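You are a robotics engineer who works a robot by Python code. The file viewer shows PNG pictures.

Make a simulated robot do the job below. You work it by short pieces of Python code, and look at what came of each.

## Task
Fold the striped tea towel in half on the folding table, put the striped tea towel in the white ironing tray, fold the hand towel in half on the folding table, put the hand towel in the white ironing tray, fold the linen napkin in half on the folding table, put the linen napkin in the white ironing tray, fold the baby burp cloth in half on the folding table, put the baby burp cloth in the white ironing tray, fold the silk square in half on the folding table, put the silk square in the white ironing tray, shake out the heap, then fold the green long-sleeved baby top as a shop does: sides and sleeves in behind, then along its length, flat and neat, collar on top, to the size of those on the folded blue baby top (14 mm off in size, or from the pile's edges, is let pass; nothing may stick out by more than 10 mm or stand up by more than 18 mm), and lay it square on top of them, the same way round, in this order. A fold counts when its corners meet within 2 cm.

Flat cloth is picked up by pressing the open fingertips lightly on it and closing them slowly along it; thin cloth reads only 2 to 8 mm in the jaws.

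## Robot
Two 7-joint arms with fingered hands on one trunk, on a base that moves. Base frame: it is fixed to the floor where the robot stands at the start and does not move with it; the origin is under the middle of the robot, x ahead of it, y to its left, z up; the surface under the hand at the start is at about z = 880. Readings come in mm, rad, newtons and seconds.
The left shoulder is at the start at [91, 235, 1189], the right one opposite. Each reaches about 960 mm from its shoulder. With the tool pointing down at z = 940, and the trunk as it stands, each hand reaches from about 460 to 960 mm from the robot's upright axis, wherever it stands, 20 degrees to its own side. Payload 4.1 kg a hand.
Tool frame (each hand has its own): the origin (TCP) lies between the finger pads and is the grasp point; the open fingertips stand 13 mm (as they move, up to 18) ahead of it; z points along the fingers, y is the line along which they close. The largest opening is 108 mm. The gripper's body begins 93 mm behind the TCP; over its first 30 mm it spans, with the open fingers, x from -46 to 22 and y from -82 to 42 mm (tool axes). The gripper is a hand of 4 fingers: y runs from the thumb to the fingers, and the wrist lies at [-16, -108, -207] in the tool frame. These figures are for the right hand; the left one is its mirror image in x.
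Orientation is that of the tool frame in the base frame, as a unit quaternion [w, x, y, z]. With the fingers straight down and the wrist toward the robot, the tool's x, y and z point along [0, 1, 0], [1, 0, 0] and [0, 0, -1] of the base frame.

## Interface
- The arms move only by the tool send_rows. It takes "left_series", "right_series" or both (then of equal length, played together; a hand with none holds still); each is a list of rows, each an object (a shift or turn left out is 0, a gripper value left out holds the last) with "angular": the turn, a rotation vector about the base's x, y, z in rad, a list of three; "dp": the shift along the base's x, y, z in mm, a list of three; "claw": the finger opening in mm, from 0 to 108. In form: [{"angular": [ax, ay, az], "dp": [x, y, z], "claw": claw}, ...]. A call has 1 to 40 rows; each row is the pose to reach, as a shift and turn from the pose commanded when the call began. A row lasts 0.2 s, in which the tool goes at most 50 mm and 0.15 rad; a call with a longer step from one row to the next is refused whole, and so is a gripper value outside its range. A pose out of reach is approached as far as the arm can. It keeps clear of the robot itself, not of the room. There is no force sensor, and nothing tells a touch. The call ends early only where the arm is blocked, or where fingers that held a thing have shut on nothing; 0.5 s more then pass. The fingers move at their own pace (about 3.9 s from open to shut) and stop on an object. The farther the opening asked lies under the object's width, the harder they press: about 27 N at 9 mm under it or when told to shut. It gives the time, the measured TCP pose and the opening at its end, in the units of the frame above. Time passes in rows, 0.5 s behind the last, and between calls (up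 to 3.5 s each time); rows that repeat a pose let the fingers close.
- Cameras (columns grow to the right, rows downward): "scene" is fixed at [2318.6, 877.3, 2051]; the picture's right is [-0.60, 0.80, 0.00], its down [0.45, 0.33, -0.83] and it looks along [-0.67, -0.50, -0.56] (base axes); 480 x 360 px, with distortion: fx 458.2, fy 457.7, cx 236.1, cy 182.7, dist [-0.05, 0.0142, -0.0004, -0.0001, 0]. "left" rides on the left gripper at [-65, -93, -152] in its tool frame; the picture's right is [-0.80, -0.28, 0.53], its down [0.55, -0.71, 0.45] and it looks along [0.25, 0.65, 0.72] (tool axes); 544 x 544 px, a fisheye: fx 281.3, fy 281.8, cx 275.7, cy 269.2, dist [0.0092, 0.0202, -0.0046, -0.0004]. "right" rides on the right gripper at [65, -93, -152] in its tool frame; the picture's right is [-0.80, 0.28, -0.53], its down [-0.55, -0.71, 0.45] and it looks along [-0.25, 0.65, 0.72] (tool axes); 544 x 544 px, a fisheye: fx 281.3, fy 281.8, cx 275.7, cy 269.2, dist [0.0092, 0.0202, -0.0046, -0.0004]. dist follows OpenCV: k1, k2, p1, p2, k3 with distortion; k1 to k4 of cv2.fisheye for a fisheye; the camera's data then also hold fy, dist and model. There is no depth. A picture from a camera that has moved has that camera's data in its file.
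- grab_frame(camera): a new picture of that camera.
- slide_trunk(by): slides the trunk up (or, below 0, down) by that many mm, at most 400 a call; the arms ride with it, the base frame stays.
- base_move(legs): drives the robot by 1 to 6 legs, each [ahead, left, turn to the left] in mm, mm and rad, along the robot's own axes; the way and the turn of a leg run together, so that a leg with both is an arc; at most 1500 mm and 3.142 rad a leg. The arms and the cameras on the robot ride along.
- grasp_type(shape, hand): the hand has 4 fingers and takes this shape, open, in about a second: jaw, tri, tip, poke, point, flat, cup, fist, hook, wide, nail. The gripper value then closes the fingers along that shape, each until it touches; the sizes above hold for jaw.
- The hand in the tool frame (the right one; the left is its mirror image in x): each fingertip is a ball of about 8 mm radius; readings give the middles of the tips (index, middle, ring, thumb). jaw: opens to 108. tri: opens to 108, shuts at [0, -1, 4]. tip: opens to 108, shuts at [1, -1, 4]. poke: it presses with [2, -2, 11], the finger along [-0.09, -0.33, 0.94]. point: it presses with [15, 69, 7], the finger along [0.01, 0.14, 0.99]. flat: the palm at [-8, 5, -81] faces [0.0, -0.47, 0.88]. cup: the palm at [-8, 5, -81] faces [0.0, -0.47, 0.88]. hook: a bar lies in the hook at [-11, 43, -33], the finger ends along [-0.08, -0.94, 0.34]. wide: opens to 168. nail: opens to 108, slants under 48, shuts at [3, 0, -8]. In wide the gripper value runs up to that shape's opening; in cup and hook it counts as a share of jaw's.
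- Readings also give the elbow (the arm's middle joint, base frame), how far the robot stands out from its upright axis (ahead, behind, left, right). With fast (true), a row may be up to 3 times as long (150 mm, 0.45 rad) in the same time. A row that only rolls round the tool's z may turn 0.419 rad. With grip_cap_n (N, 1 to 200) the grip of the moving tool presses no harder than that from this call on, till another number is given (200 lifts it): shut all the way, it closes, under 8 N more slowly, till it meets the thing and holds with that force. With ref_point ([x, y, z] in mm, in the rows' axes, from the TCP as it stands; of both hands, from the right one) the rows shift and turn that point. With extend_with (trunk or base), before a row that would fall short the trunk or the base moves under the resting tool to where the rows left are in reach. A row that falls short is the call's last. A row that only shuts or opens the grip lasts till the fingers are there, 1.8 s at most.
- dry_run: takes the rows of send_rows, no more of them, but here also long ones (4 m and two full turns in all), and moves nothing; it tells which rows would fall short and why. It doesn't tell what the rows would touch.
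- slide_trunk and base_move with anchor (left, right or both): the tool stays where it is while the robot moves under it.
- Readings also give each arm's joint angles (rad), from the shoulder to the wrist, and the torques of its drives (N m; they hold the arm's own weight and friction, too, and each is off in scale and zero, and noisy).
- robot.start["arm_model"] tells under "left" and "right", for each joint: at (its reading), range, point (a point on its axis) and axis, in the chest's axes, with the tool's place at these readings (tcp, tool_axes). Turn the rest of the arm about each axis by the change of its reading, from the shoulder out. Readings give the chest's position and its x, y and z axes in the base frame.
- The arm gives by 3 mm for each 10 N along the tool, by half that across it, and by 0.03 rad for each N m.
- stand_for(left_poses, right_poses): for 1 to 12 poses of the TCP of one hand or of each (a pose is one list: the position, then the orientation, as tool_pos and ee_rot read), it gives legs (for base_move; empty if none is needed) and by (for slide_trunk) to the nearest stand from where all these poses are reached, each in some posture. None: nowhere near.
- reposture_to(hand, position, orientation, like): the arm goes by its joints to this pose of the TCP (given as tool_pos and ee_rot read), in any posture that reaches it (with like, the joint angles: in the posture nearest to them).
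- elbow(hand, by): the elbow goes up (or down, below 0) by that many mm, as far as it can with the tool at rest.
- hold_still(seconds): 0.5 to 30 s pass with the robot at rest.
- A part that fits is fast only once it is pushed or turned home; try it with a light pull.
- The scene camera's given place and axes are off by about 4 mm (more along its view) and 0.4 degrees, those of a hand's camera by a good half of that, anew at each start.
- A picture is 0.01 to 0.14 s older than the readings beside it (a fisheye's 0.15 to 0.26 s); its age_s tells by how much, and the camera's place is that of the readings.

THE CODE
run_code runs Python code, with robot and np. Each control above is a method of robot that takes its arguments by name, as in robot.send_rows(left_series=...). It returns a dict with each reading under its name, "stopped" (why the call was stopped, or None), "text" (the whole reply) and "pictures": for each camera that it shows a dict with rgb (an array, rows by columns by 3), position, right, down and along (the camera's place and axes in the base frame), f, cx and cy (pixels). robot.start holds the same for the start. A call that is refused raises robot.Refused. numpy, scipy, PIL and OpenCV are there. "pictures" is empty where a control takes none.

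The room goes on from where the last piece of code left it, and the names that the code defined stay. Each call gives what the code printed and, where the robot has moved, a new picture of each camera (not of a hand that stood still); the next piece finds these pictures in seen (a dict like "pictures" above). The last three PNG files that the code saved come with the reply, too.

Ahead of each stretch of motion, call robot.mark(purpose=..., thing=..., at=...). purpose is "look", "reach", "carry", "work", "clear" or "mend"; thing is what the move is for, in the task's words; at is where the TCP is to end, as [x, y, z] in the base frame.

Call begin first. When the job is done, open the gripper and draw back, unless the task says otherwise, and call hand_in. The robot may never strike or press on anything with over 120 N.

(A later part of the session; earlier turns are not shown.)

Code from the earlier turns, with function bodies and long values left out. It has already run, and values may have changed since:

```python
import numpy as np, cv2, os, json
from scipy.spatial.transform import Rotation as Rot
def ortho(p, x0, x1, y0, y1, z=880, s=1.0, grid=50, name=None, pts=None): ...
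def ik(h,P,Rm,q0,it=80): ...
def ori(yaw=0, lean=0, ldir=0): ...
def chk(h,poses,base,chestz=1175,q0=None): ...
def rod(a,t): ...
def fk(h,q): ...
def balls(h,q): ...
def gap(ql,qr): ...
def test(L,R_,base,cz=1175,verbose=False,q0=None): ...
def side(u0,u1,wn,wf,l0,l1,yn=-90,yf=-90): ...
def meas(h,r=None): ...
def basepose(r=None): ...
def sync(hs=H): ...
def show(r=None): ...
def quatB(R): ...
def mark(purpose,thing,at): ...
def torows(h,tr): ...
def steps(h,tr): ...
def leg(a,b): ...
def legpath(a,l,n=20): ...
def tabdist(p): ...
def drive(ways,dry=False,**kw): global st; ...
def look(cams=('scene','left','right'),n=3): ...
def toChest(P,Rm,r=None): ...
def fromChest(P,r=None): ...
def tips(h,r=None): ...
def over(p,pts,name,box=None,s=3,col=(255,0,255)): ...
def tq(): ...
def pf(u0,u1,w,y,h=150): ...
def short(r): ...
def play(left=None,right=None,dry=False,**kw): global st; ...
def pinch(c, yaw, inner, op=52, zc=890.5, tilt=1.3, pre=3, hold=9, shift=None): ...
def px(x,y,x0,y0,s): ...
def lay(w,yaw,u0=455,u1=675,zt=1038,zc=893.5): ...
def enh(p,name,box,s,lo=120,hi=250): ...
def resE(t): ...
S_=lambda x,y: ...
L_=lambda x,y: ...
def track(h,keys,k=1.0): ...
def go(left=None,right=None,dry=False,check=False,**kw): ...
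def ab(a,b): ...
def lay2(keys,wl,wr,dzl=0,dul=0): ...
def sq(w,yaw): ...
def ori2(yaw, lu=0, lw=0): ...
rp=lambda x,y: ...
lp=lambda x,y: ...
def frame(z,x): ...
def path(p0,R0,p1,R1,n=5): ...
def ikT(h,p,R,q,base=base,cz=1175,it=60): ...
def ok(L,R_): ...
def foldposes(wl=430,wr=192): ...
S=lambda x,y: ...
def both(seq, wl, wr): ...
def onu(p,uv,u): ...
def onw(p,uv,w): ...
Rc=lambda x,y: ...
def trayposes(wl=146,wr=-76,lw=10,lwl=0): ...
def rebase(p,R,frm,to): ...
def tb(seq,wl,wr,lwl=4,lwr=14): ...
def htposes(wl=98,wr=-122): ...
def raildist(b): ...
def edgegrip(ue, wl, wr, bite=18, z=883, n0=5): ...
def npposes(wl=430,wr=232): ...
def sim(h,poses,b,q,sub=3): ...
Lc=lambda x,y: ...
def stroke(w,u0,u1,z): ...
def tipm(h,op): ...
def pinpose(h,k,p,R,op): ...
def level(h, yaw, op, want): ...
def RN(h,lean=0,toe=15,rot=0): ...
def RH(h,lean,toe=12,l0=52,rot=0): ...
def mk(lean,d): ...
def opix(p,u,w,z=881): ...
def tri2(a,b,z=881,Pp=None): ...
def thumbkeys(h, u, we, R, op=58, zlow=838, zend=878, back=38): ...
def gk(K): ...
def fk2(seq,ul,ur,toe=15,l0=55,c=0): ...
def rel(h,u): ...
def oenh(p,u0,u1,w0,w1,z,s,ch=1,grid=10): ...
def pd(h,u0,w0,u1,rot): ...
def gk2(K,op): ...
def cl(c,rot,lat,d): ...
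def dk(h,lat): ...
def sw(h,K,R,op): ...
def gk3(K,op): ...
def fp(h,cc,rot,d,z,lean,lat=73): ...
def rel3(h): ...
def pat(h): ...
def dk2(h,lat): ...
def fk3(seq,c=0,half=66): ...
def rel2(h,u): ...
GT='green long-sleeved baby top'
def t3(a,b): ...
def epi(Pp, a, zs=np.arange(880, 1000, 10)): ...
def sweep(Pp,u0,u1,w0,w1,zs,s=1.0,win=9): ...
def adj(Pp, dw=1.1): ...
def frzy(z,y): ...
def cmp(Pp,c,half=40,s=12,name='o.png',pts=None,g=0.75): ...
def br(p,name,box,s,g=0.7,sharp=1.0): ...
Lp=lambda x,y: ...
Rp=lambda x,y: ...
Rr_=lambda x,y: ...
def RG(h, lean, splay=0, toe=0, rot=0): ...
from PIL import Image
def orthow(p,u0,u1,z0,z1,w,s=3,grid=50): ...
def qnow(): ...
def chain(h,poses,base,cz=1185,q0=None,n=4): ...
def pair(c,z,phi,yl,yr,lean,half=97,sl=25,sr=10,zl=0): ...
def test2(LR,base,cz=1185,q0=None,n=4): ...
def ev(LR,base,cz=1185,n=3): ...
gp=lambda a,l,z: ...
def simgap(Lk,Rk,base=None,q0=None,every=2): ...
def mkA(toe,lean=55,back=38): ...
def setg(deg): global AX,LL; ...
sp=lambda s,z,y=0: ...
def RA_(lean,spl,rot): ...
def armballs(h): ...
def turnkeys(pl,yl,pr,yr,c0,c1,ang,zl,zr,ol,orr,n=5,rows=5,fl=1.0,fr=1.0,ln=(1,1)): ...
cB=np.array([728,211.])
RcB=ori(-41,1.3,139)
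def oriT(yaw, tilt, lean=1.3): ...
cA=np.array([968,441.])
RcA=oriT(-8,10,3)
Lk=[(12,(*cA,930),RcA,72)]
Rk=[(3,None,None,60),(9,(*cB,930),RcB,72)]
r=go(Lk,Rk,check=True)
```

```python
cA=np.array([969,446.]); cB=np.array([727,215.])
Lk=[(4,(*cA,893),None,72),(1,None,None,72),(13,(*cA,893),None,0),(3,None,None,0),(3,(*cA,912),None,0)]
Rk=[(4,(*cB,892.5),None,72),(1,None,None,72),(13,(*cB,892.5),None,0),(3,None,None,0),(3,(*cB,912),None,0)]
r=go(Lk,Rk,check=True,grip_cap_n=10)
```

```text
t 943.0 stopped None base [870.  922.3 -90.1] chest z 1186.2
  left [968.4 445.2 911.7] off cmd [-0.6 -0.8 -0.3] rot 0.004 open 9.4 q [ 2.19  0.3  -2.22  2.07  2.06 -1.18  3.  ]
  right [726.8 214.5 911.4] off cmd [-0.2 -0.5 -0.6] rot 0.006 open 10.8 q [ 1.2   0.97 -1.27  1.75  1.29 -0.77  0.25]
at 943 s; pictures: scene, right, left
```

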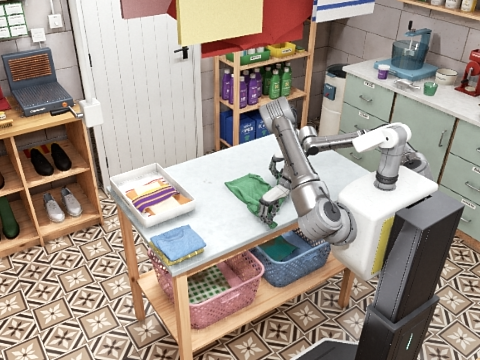

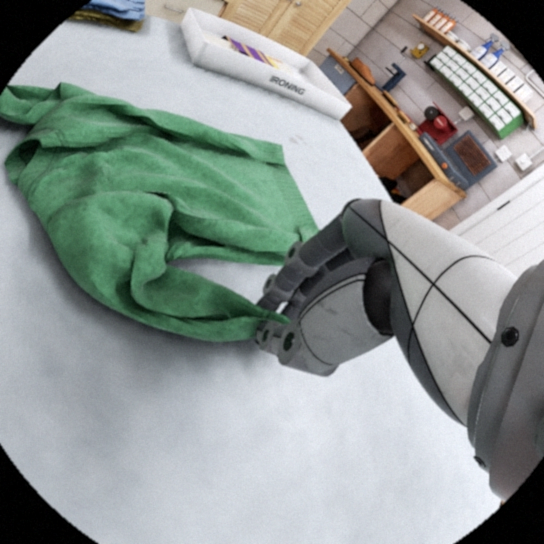

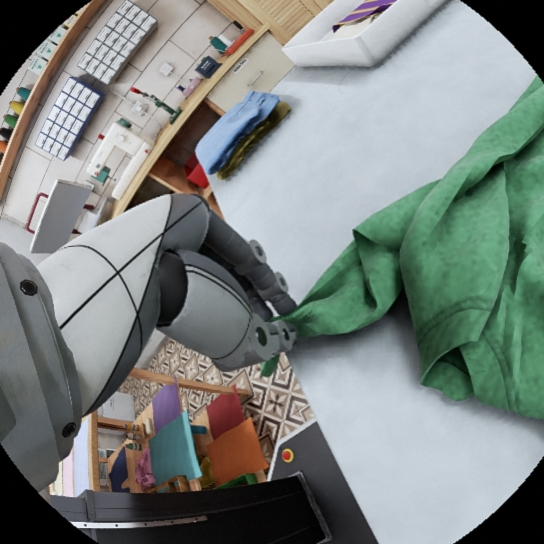

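```python
mark('work',GT,(1135,275,912))
Lk=[(6,(1055,418,925),oriT(-45,6,3),0),(6,(1115,345,920),oriT(-85,0,3),0),(7,(1138,278,910),oriT(-108,0,3),0)]
Rk=[(6,(700,225,915),ori(-48,1.3,132),0),(6,(650,255,914),ori(-65,1.3,115),0),(7,(618,278,910),ori(-74,1.3,106),0)]
print(simgap(Lk,Rk))
r=go(Lk,Rk,check=True)
if r:
    P=look()
    Image.fromarray(np.hstack([ortho(P[k],570,1190,50,470,886,2) for k in('left','right')])).save('o.png')
    ortho(P['scene'],570,1190,50,470,886,2,name='s.png')
```

```text
('err', 0, 'mg', np.float64(0.05), 'min gap', 113, 'lowest elbow', 1148)
t 947.6 stopped None base [870.  922.3 -90.1] chest z 1186.6
  left [1138.4  277.2  909.9] off cmd [ 0.4 -0.8 -0.1] rot 0.002 open 1.3 q [ 1.67  1.26 -2.2   2.02  0.42 -0.46  1.63]
  right [618.2 277.7 909.3] off cmd [ 0.2 -0.3 -0.7] rot 0.004 open 6.8 q [ 0.96  1.21 -1.18  2.08  0.77 -0.96  1.02]
at 948 s; pictures: scene, right, left, o.png, s.png
```

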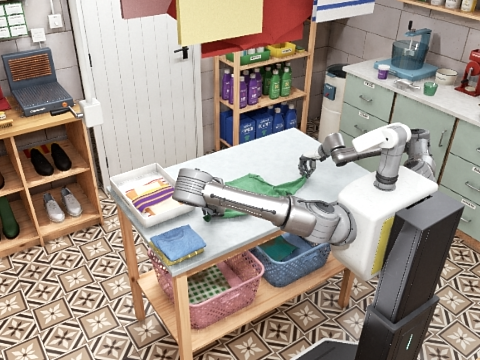

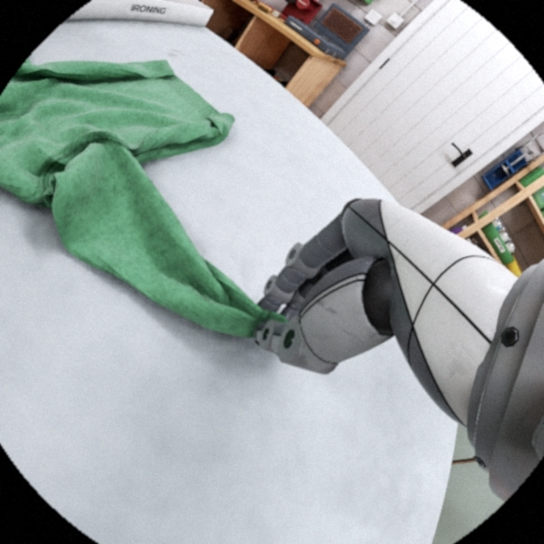

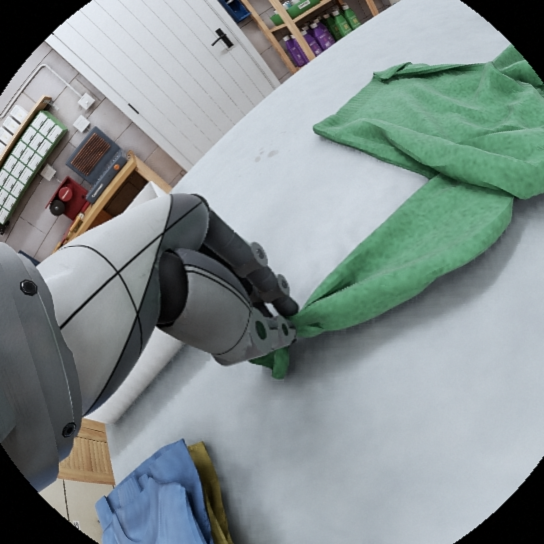

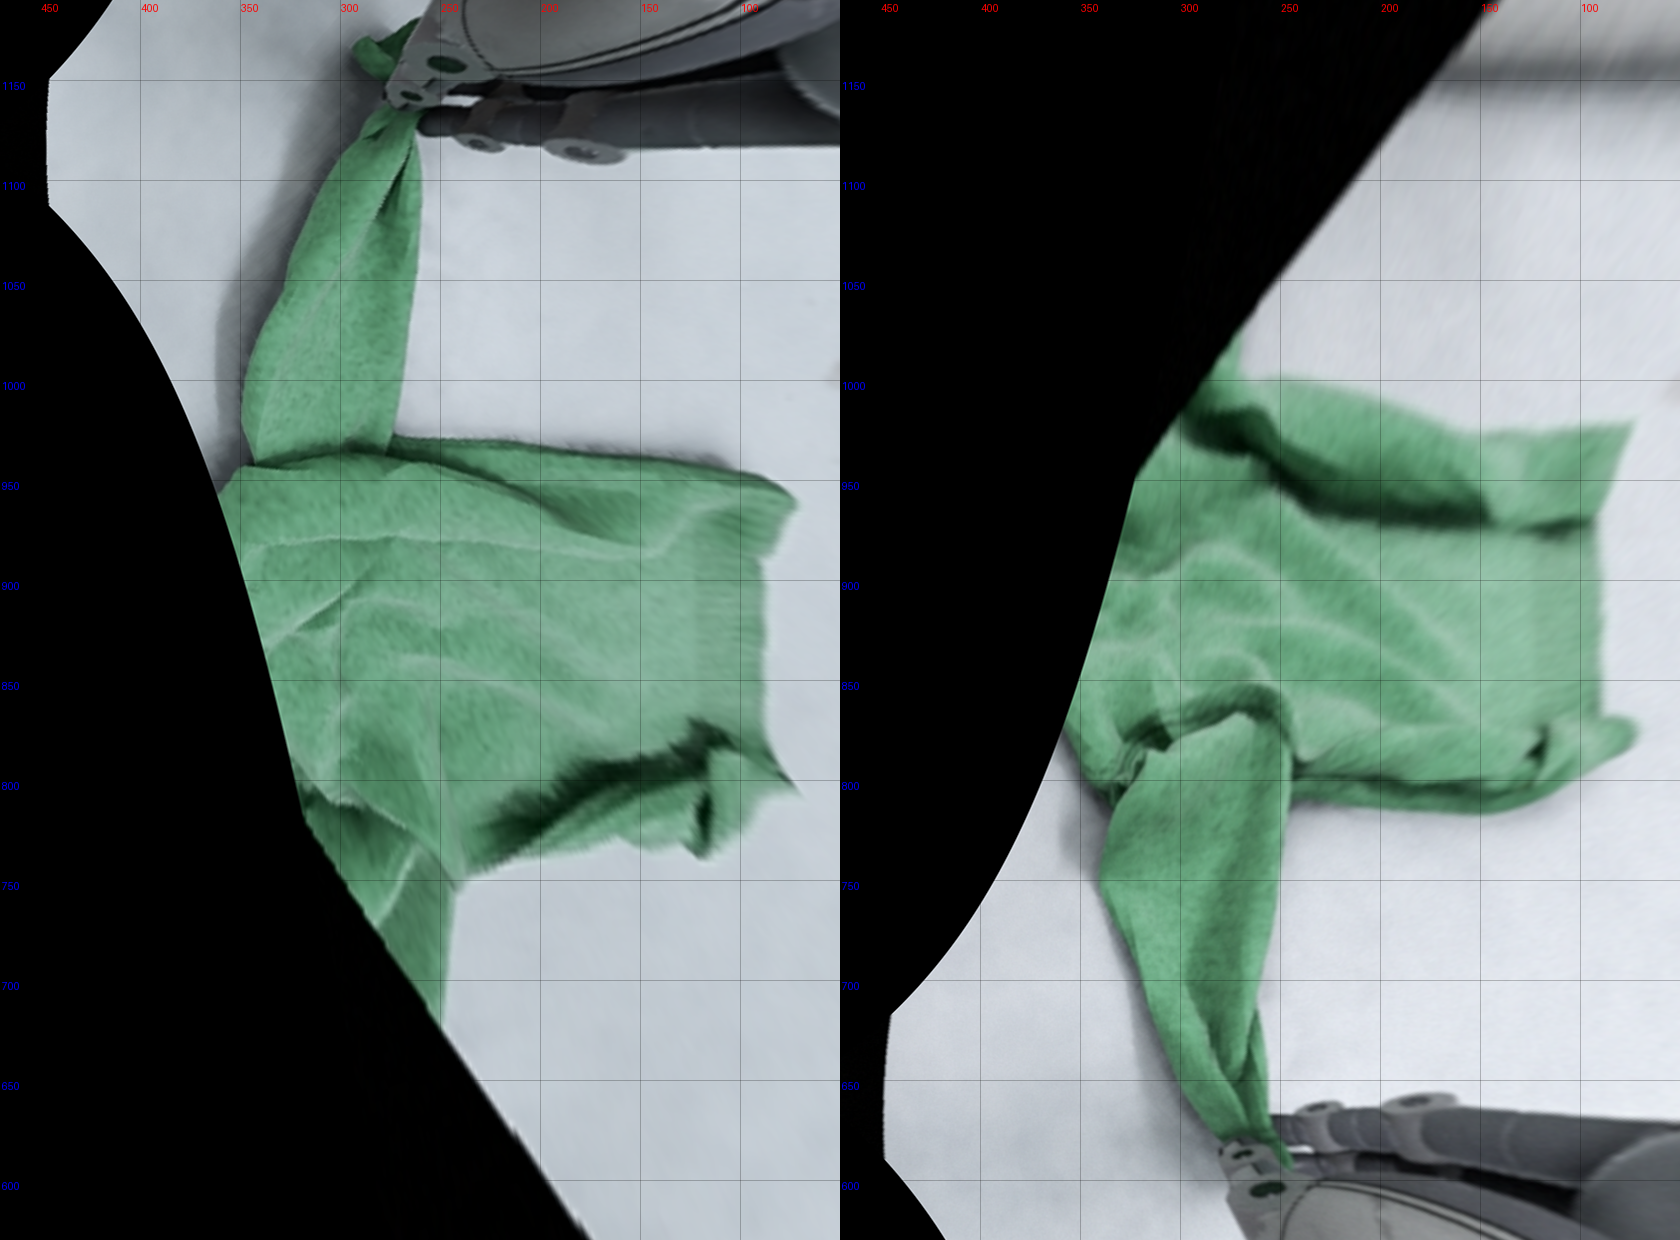

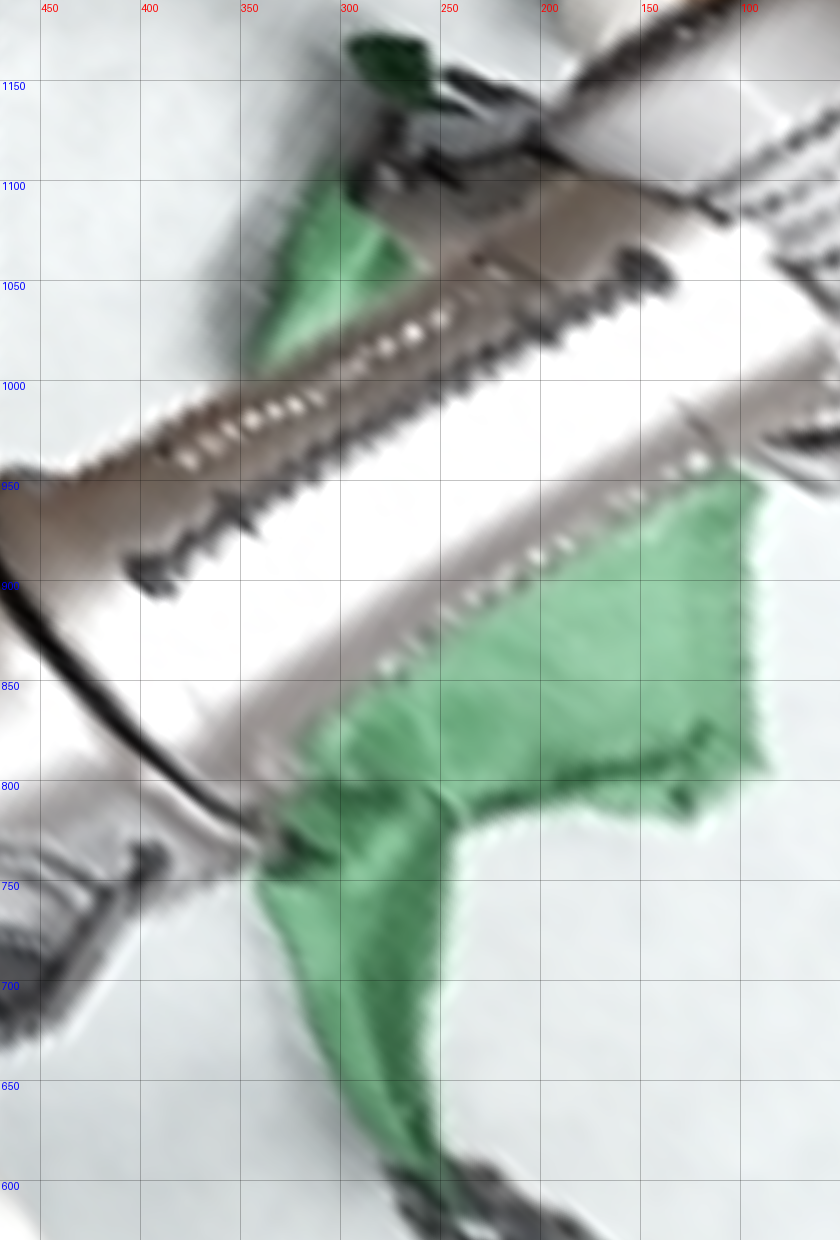

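```python
Lk=[(8,(1173,268,908),None,0)]; Rk=[(8,(583,268,908),None,0)]
r=go(Lk,Rk,check=True)
def view2(u0=570,u1=1190,w0=50,w1=470,z=886,s=2,n=3):
    global P
    P=look(n=n)
    Image.fromarray(np.hstack([ortho(P[k],u0,u1,w0,w1,z,s) for k in('left','right')])).save('o.png')
if r: view2()
```

```text
t 949.8 stopped None base [870.  922.3 -90.1] chest z 1186.1
  left [1173.1  267.3  907.5] off cmd [ 0.1 -0.7 -0.5] rot 0.003 open 2.2 q [ 1.66  1.3  -2.22  1.96  0.44 -0.38  1.57]
  right [583.4 267.3 907.5] off cmd [ 0.4 -0.7 -0.5] rot 0.002 open 7.0 q [ 0.97  1.26 -1.2   2.03  0.83 -0.88  0.95]
at 950 s; pictures: scene, right, left, o.png
```

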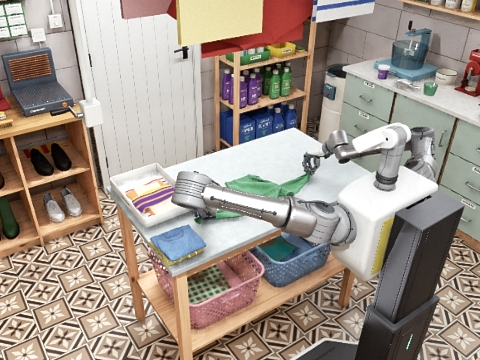

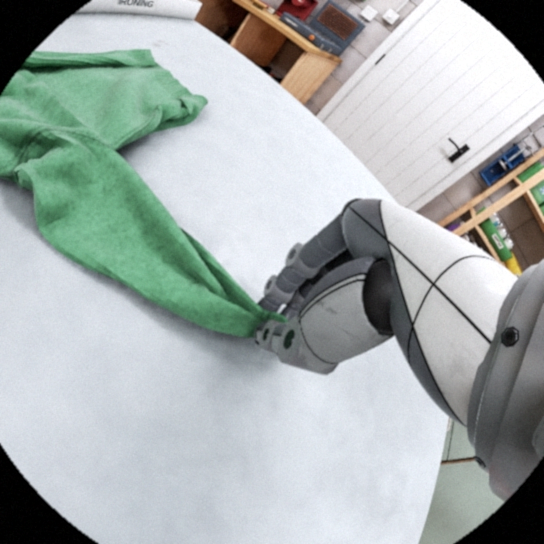

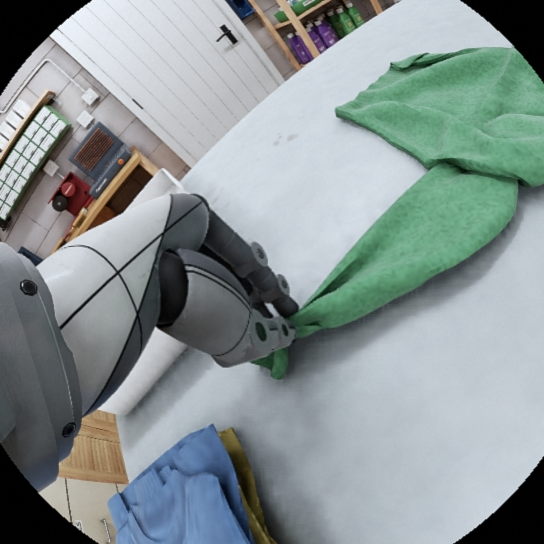

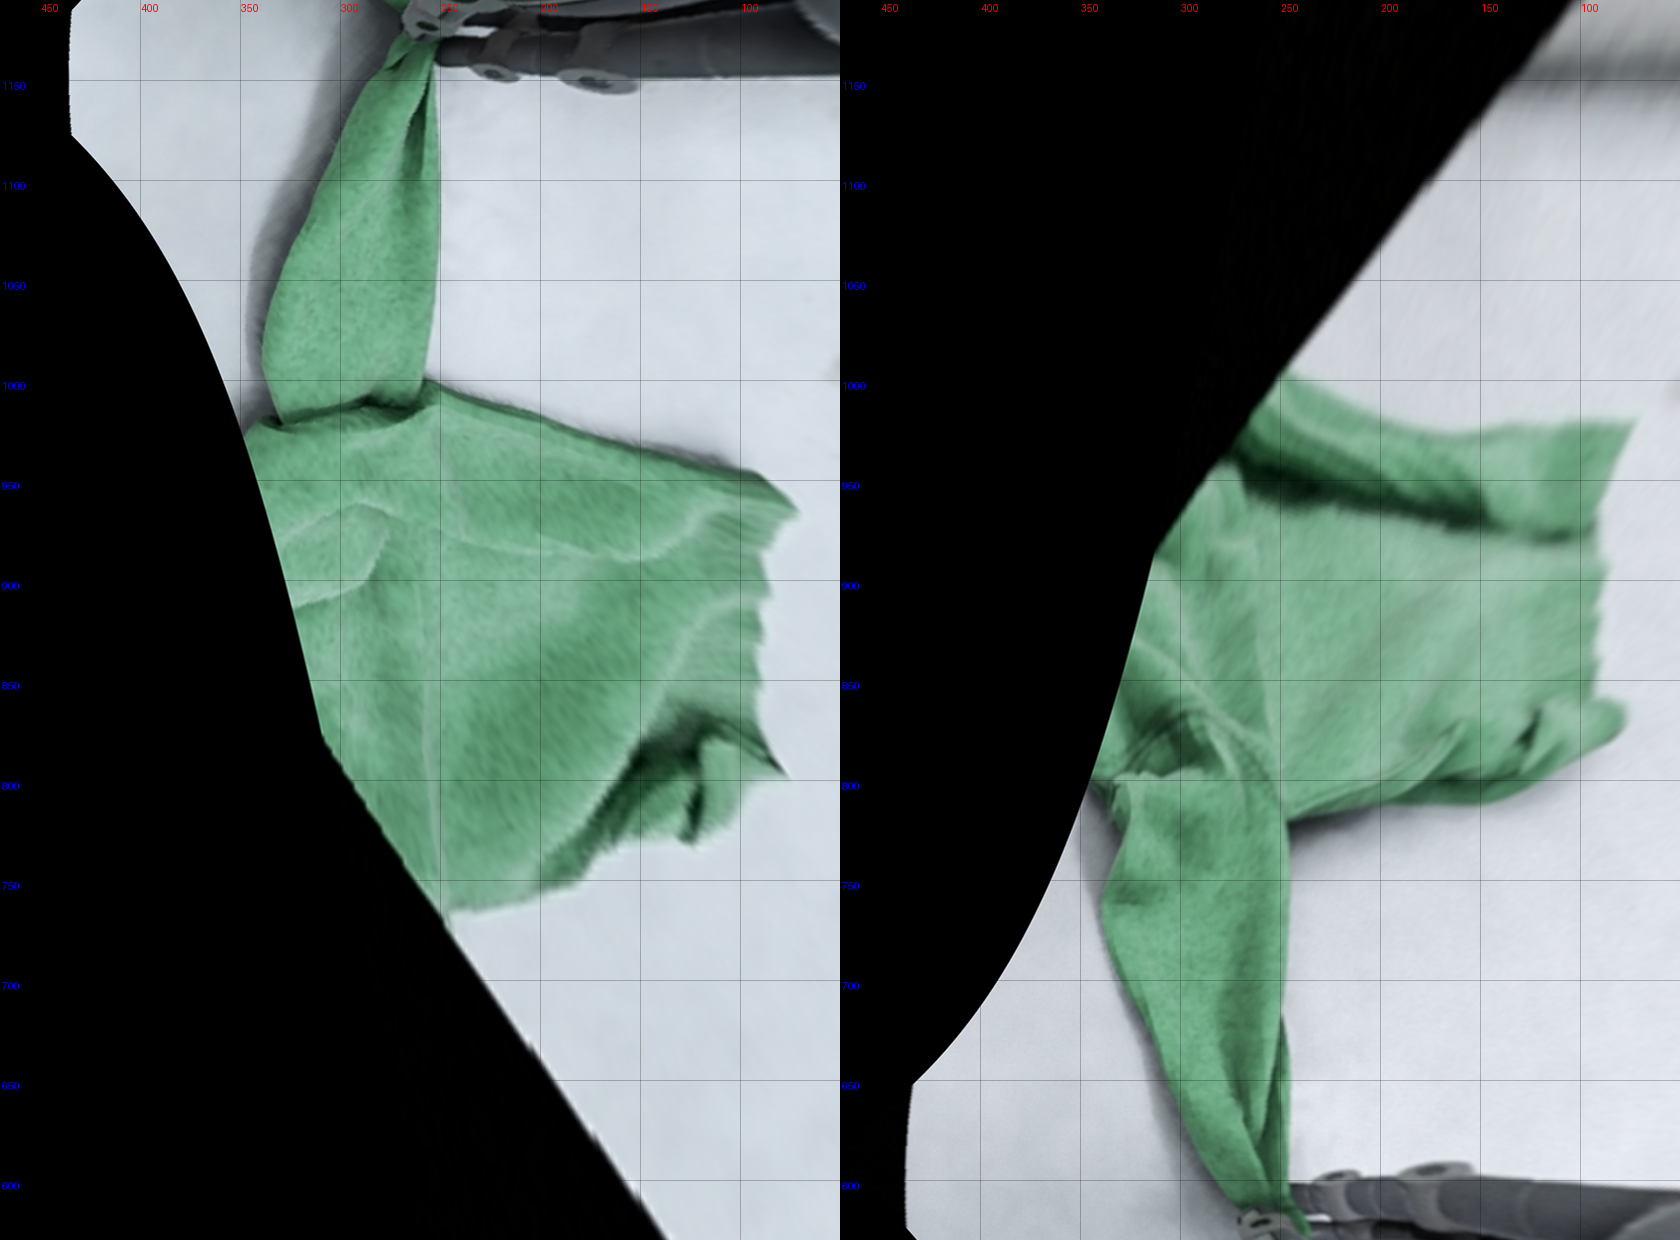

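```python
RA1=oriT(-120,0,2); RB1=ori(-60,1.3,120)
Lk=[(6,(1158,238,900),RA1,0),(2,(1156,236,896),None,0),(9,None,None,50),(1,None,None,50),(3,(1152,240,935),None,50),(9,(1000,370,1000),RN('left',5,35),24)]
Rk=[(6,(606,205,900),RB1,0),(2,(607,203,896),None,0),(9,None,None,50),(1,None,None,50),(3,(610,208,935),None,50),(9,(755,370,1000),RN('right',5,35),24)]
print(simgap(Lk,Rk))
r=go(Lk,Rk,check=True)
if r: view2(570,1190,50,470)
```

```text
('err', 0, 'mg', np.float64(0.11), 'min gap', 180, 'lowest elbow', 1158)
t 959.8 stopped None base [870.  922.3 -90.1] chest z 1191.8
  left [1000.1  369.3  999. ] off cmd [ 0.1 -0.7 -1. ] rot 0.003 open 25.5 q [ 1.85  1.22 -2.13  2.37  0.51 -0.6   1.54]
  right [755.6 370.  999.7] off cmd [ 0.6 -0.  -0.3] rot 0.004 open 28.1 q [ 1.13  1.16 -1.18  2.41  0.82 -1.08  1.05]
at 960 s; pictures: scene, right, left, o.png
```

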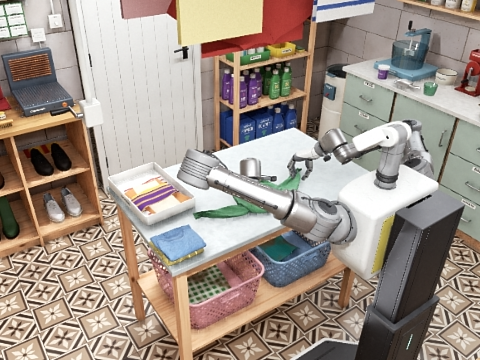

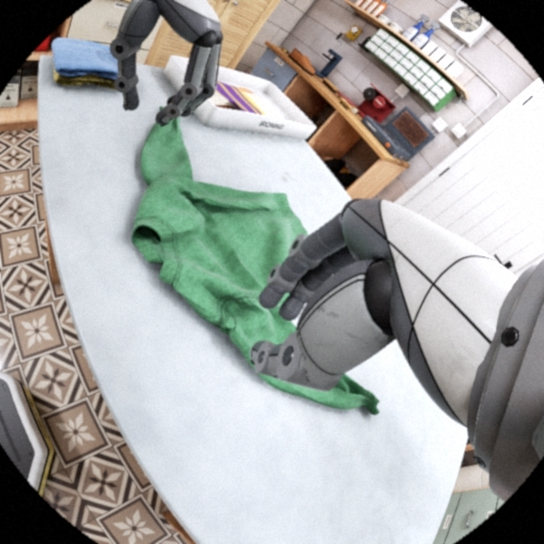

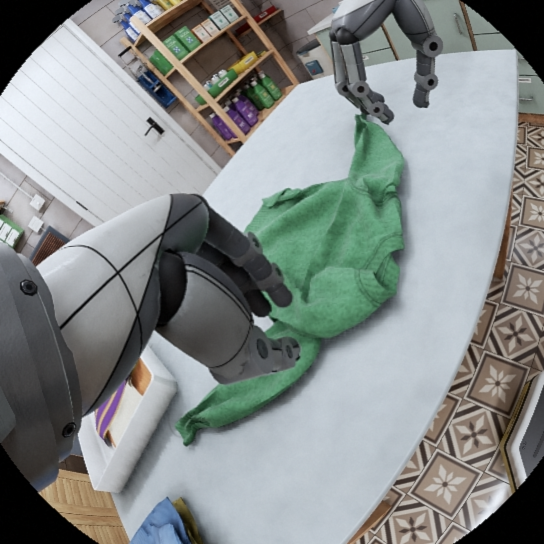

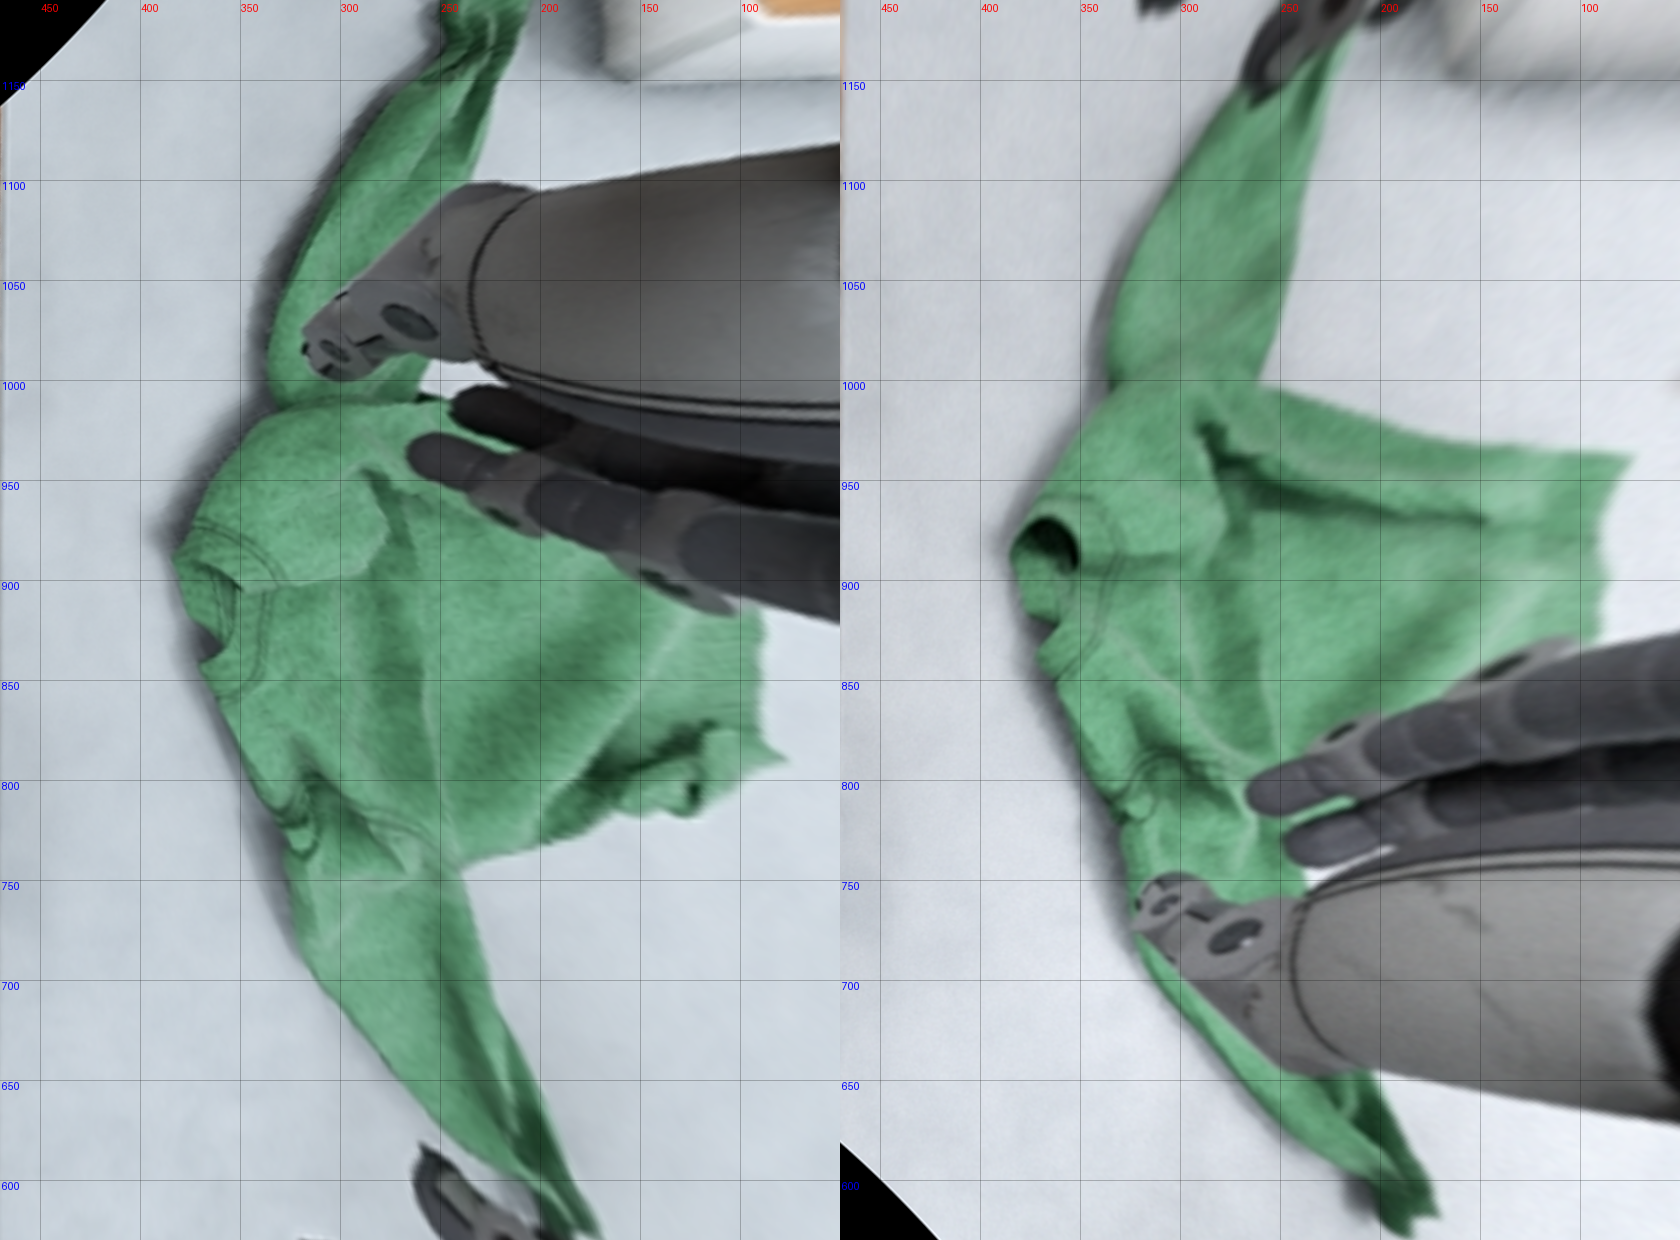

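```python
P=look(n=6)
cmp(P,(890,350,895),half=55,s=8.5,g=0.8)
```

```text
at 960 s; pictures: o.png
```

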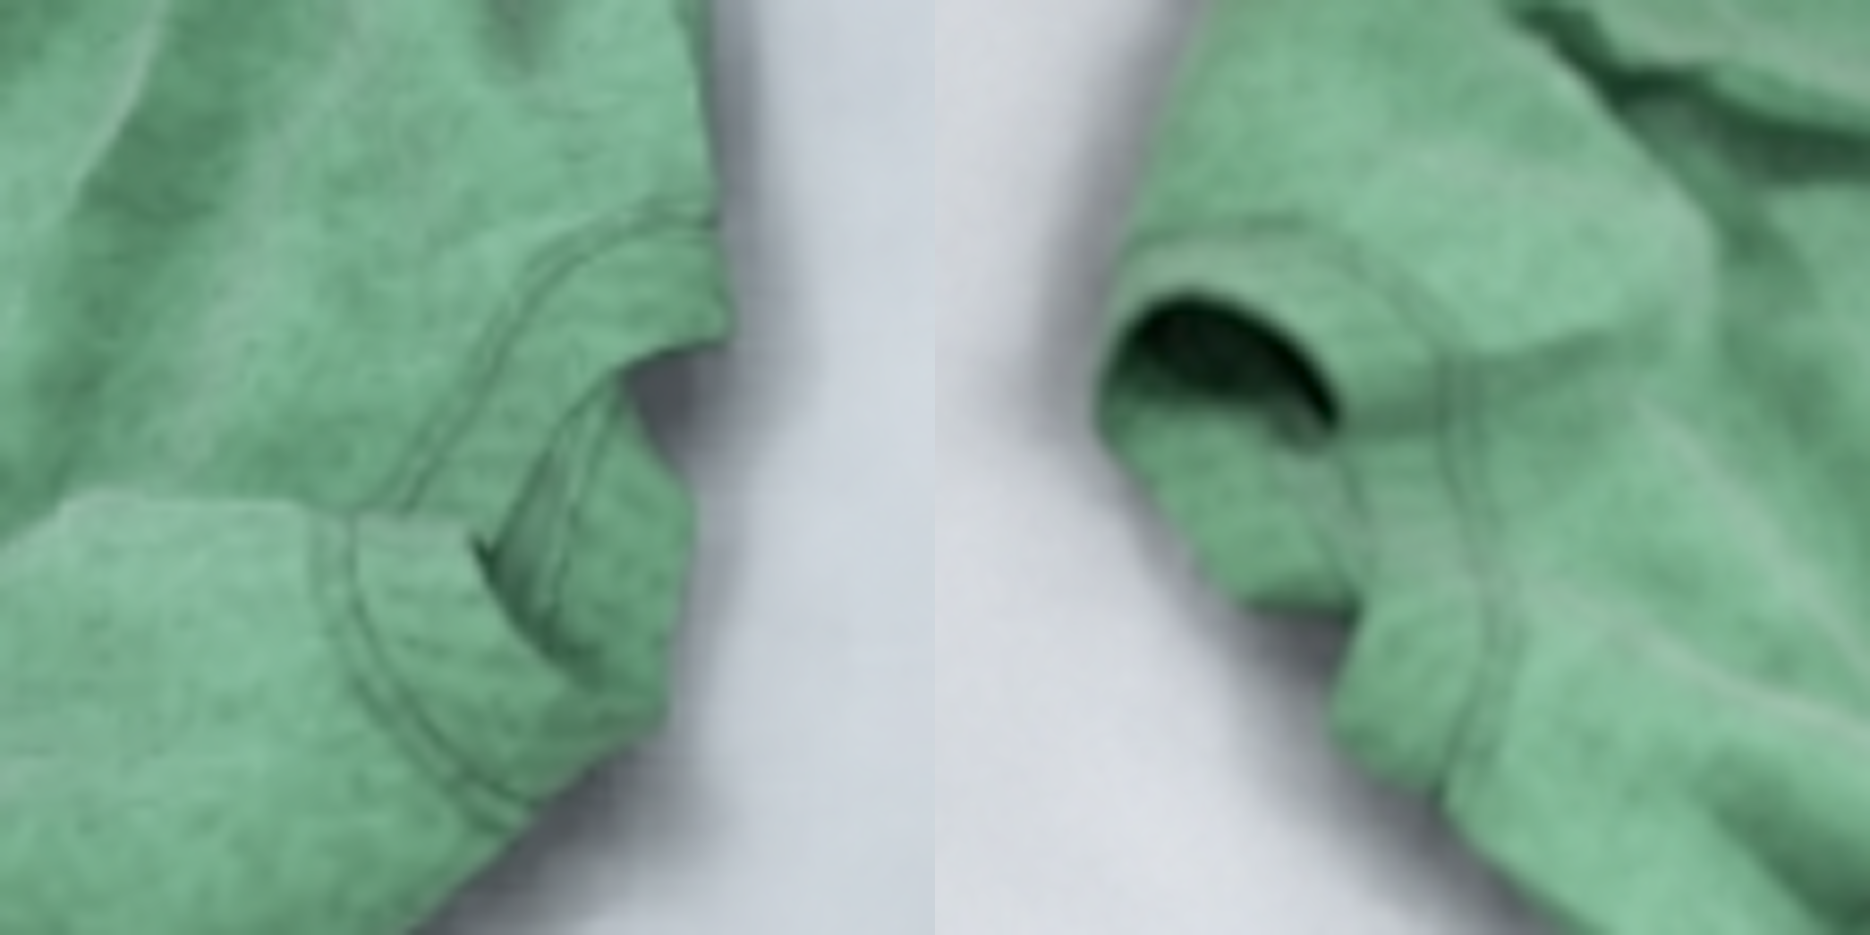

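```python
for nm,a,b in[('neckB',(732,337),(1330,715)),('low corner',(692,495),(1235,597)),('neckA',(665,725),(1098,405)),('pleat rib',(475,535),(1338,420)),('pleat stitch',(350,515),(1442,355)),('stitch B',(716,222),(1443,795)),('stitch A',(535,812),(1128,245))]:
    print(nm,t3(a,b))
Image.fromarray(np.hstack([ortho(P[k],740,1040,220,420,892,4.5,grid=20) for k in('left','right')])).save('o.png')
```

```text
neckB (array([861.5, 374.2, 892.8]), 0.0)
low corner (array([882.6, 376.8, 888.8]), 0.6)
neckA (array([913.1, 386.1, 890.7]), 0.4)
pleat rib (array([899.8, 356.7, 897.7]), 1.1)
pleat stitch (array([903.6, 341.3, 902.2]), 0.6)
stitch B (array([846.3, 366.2, 894.9]), 0.2)
stitch A (array([930.9, 378.5, 899.1]), 1.4)
at 960 s; pictures: o.png
```

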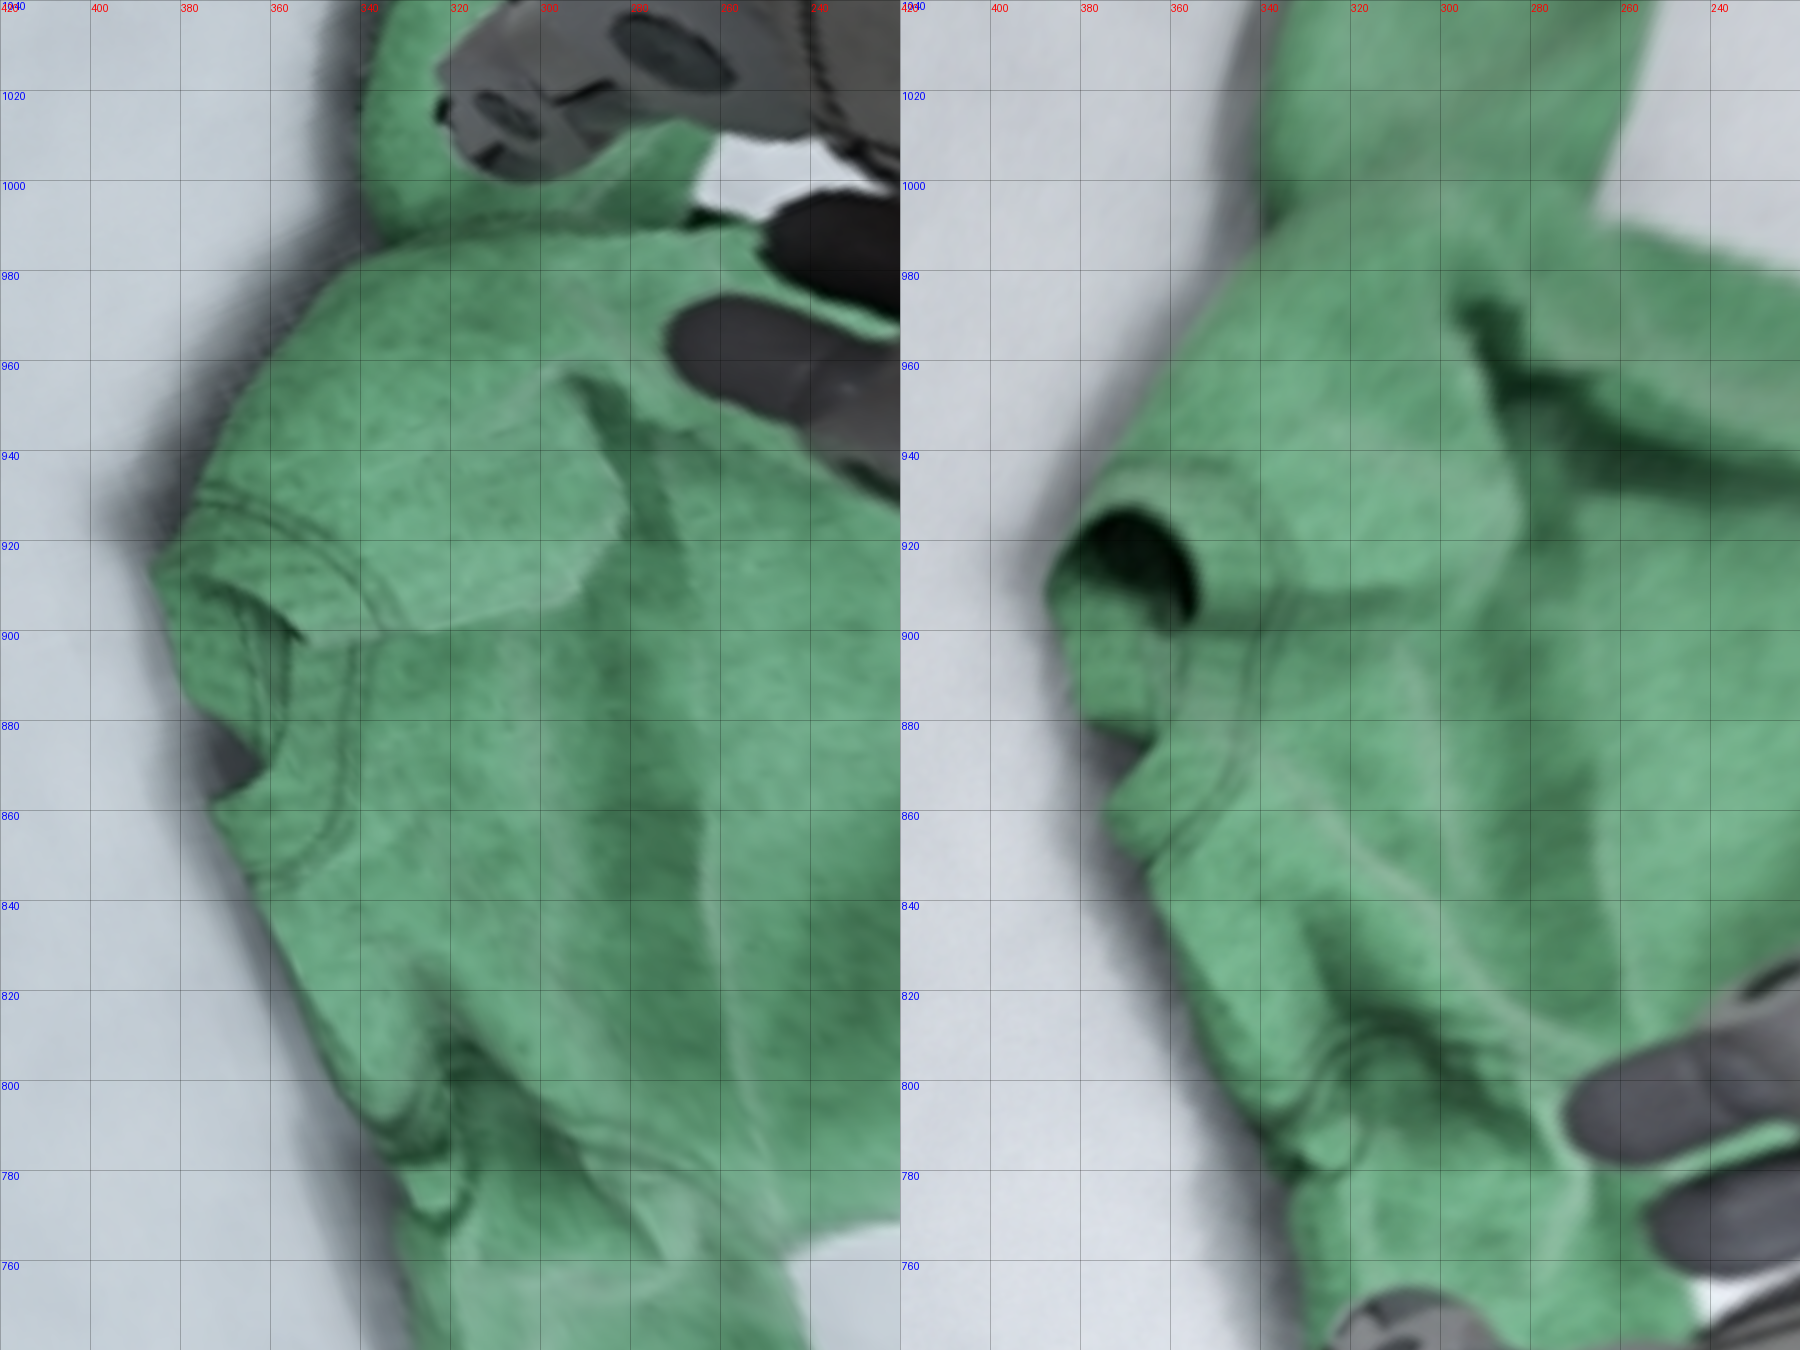

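```python
RL_=RN('left',2,30); RR_=RN('right',2,30)
mark('work',GT,(1045,345,893))
Lk=[(6,(1022,318,918),RL_,10),(3,(1022,318,893.2),None,10),(1,None,None,10),(8,(1043,350,893.2),None,10)]
Rk=[(6,(745,311,918),RR_,10),(3,(745,311,893.2),None,10),(1,None,None,10),(8,(724,350,893.2),None,10)]
print(simgap(Lk,Rk))
r=go(Lk,Rk,check=True)
if r: view2(690,1080,80,460,888,2.4)
```

```text
('err', 0, 'mg', np.float64(0.14), 'min gap', 184, 'lowest elbow', 1119)
t 963.9 stopped None base [870.  922.3 -90.1] chest z 1191.3
  left [1043.6  349.7  893.8] off cmd [ 0.6 -0.3  0.6] rot 0.005 open 7.6 q [ 1.56  1.18 -2.09  2.21  0.32 -0.6   1.6 ]
  right [724.7 349.4 894.1] off cmd [ 0.7 -0.6  0.9] rot 0.003 open 9.3 q [ 0.96  1.1  -1.26  2.26  0.62 -1.01  1.06]
at 964 s; pictures: scene, right, left, o.png
```

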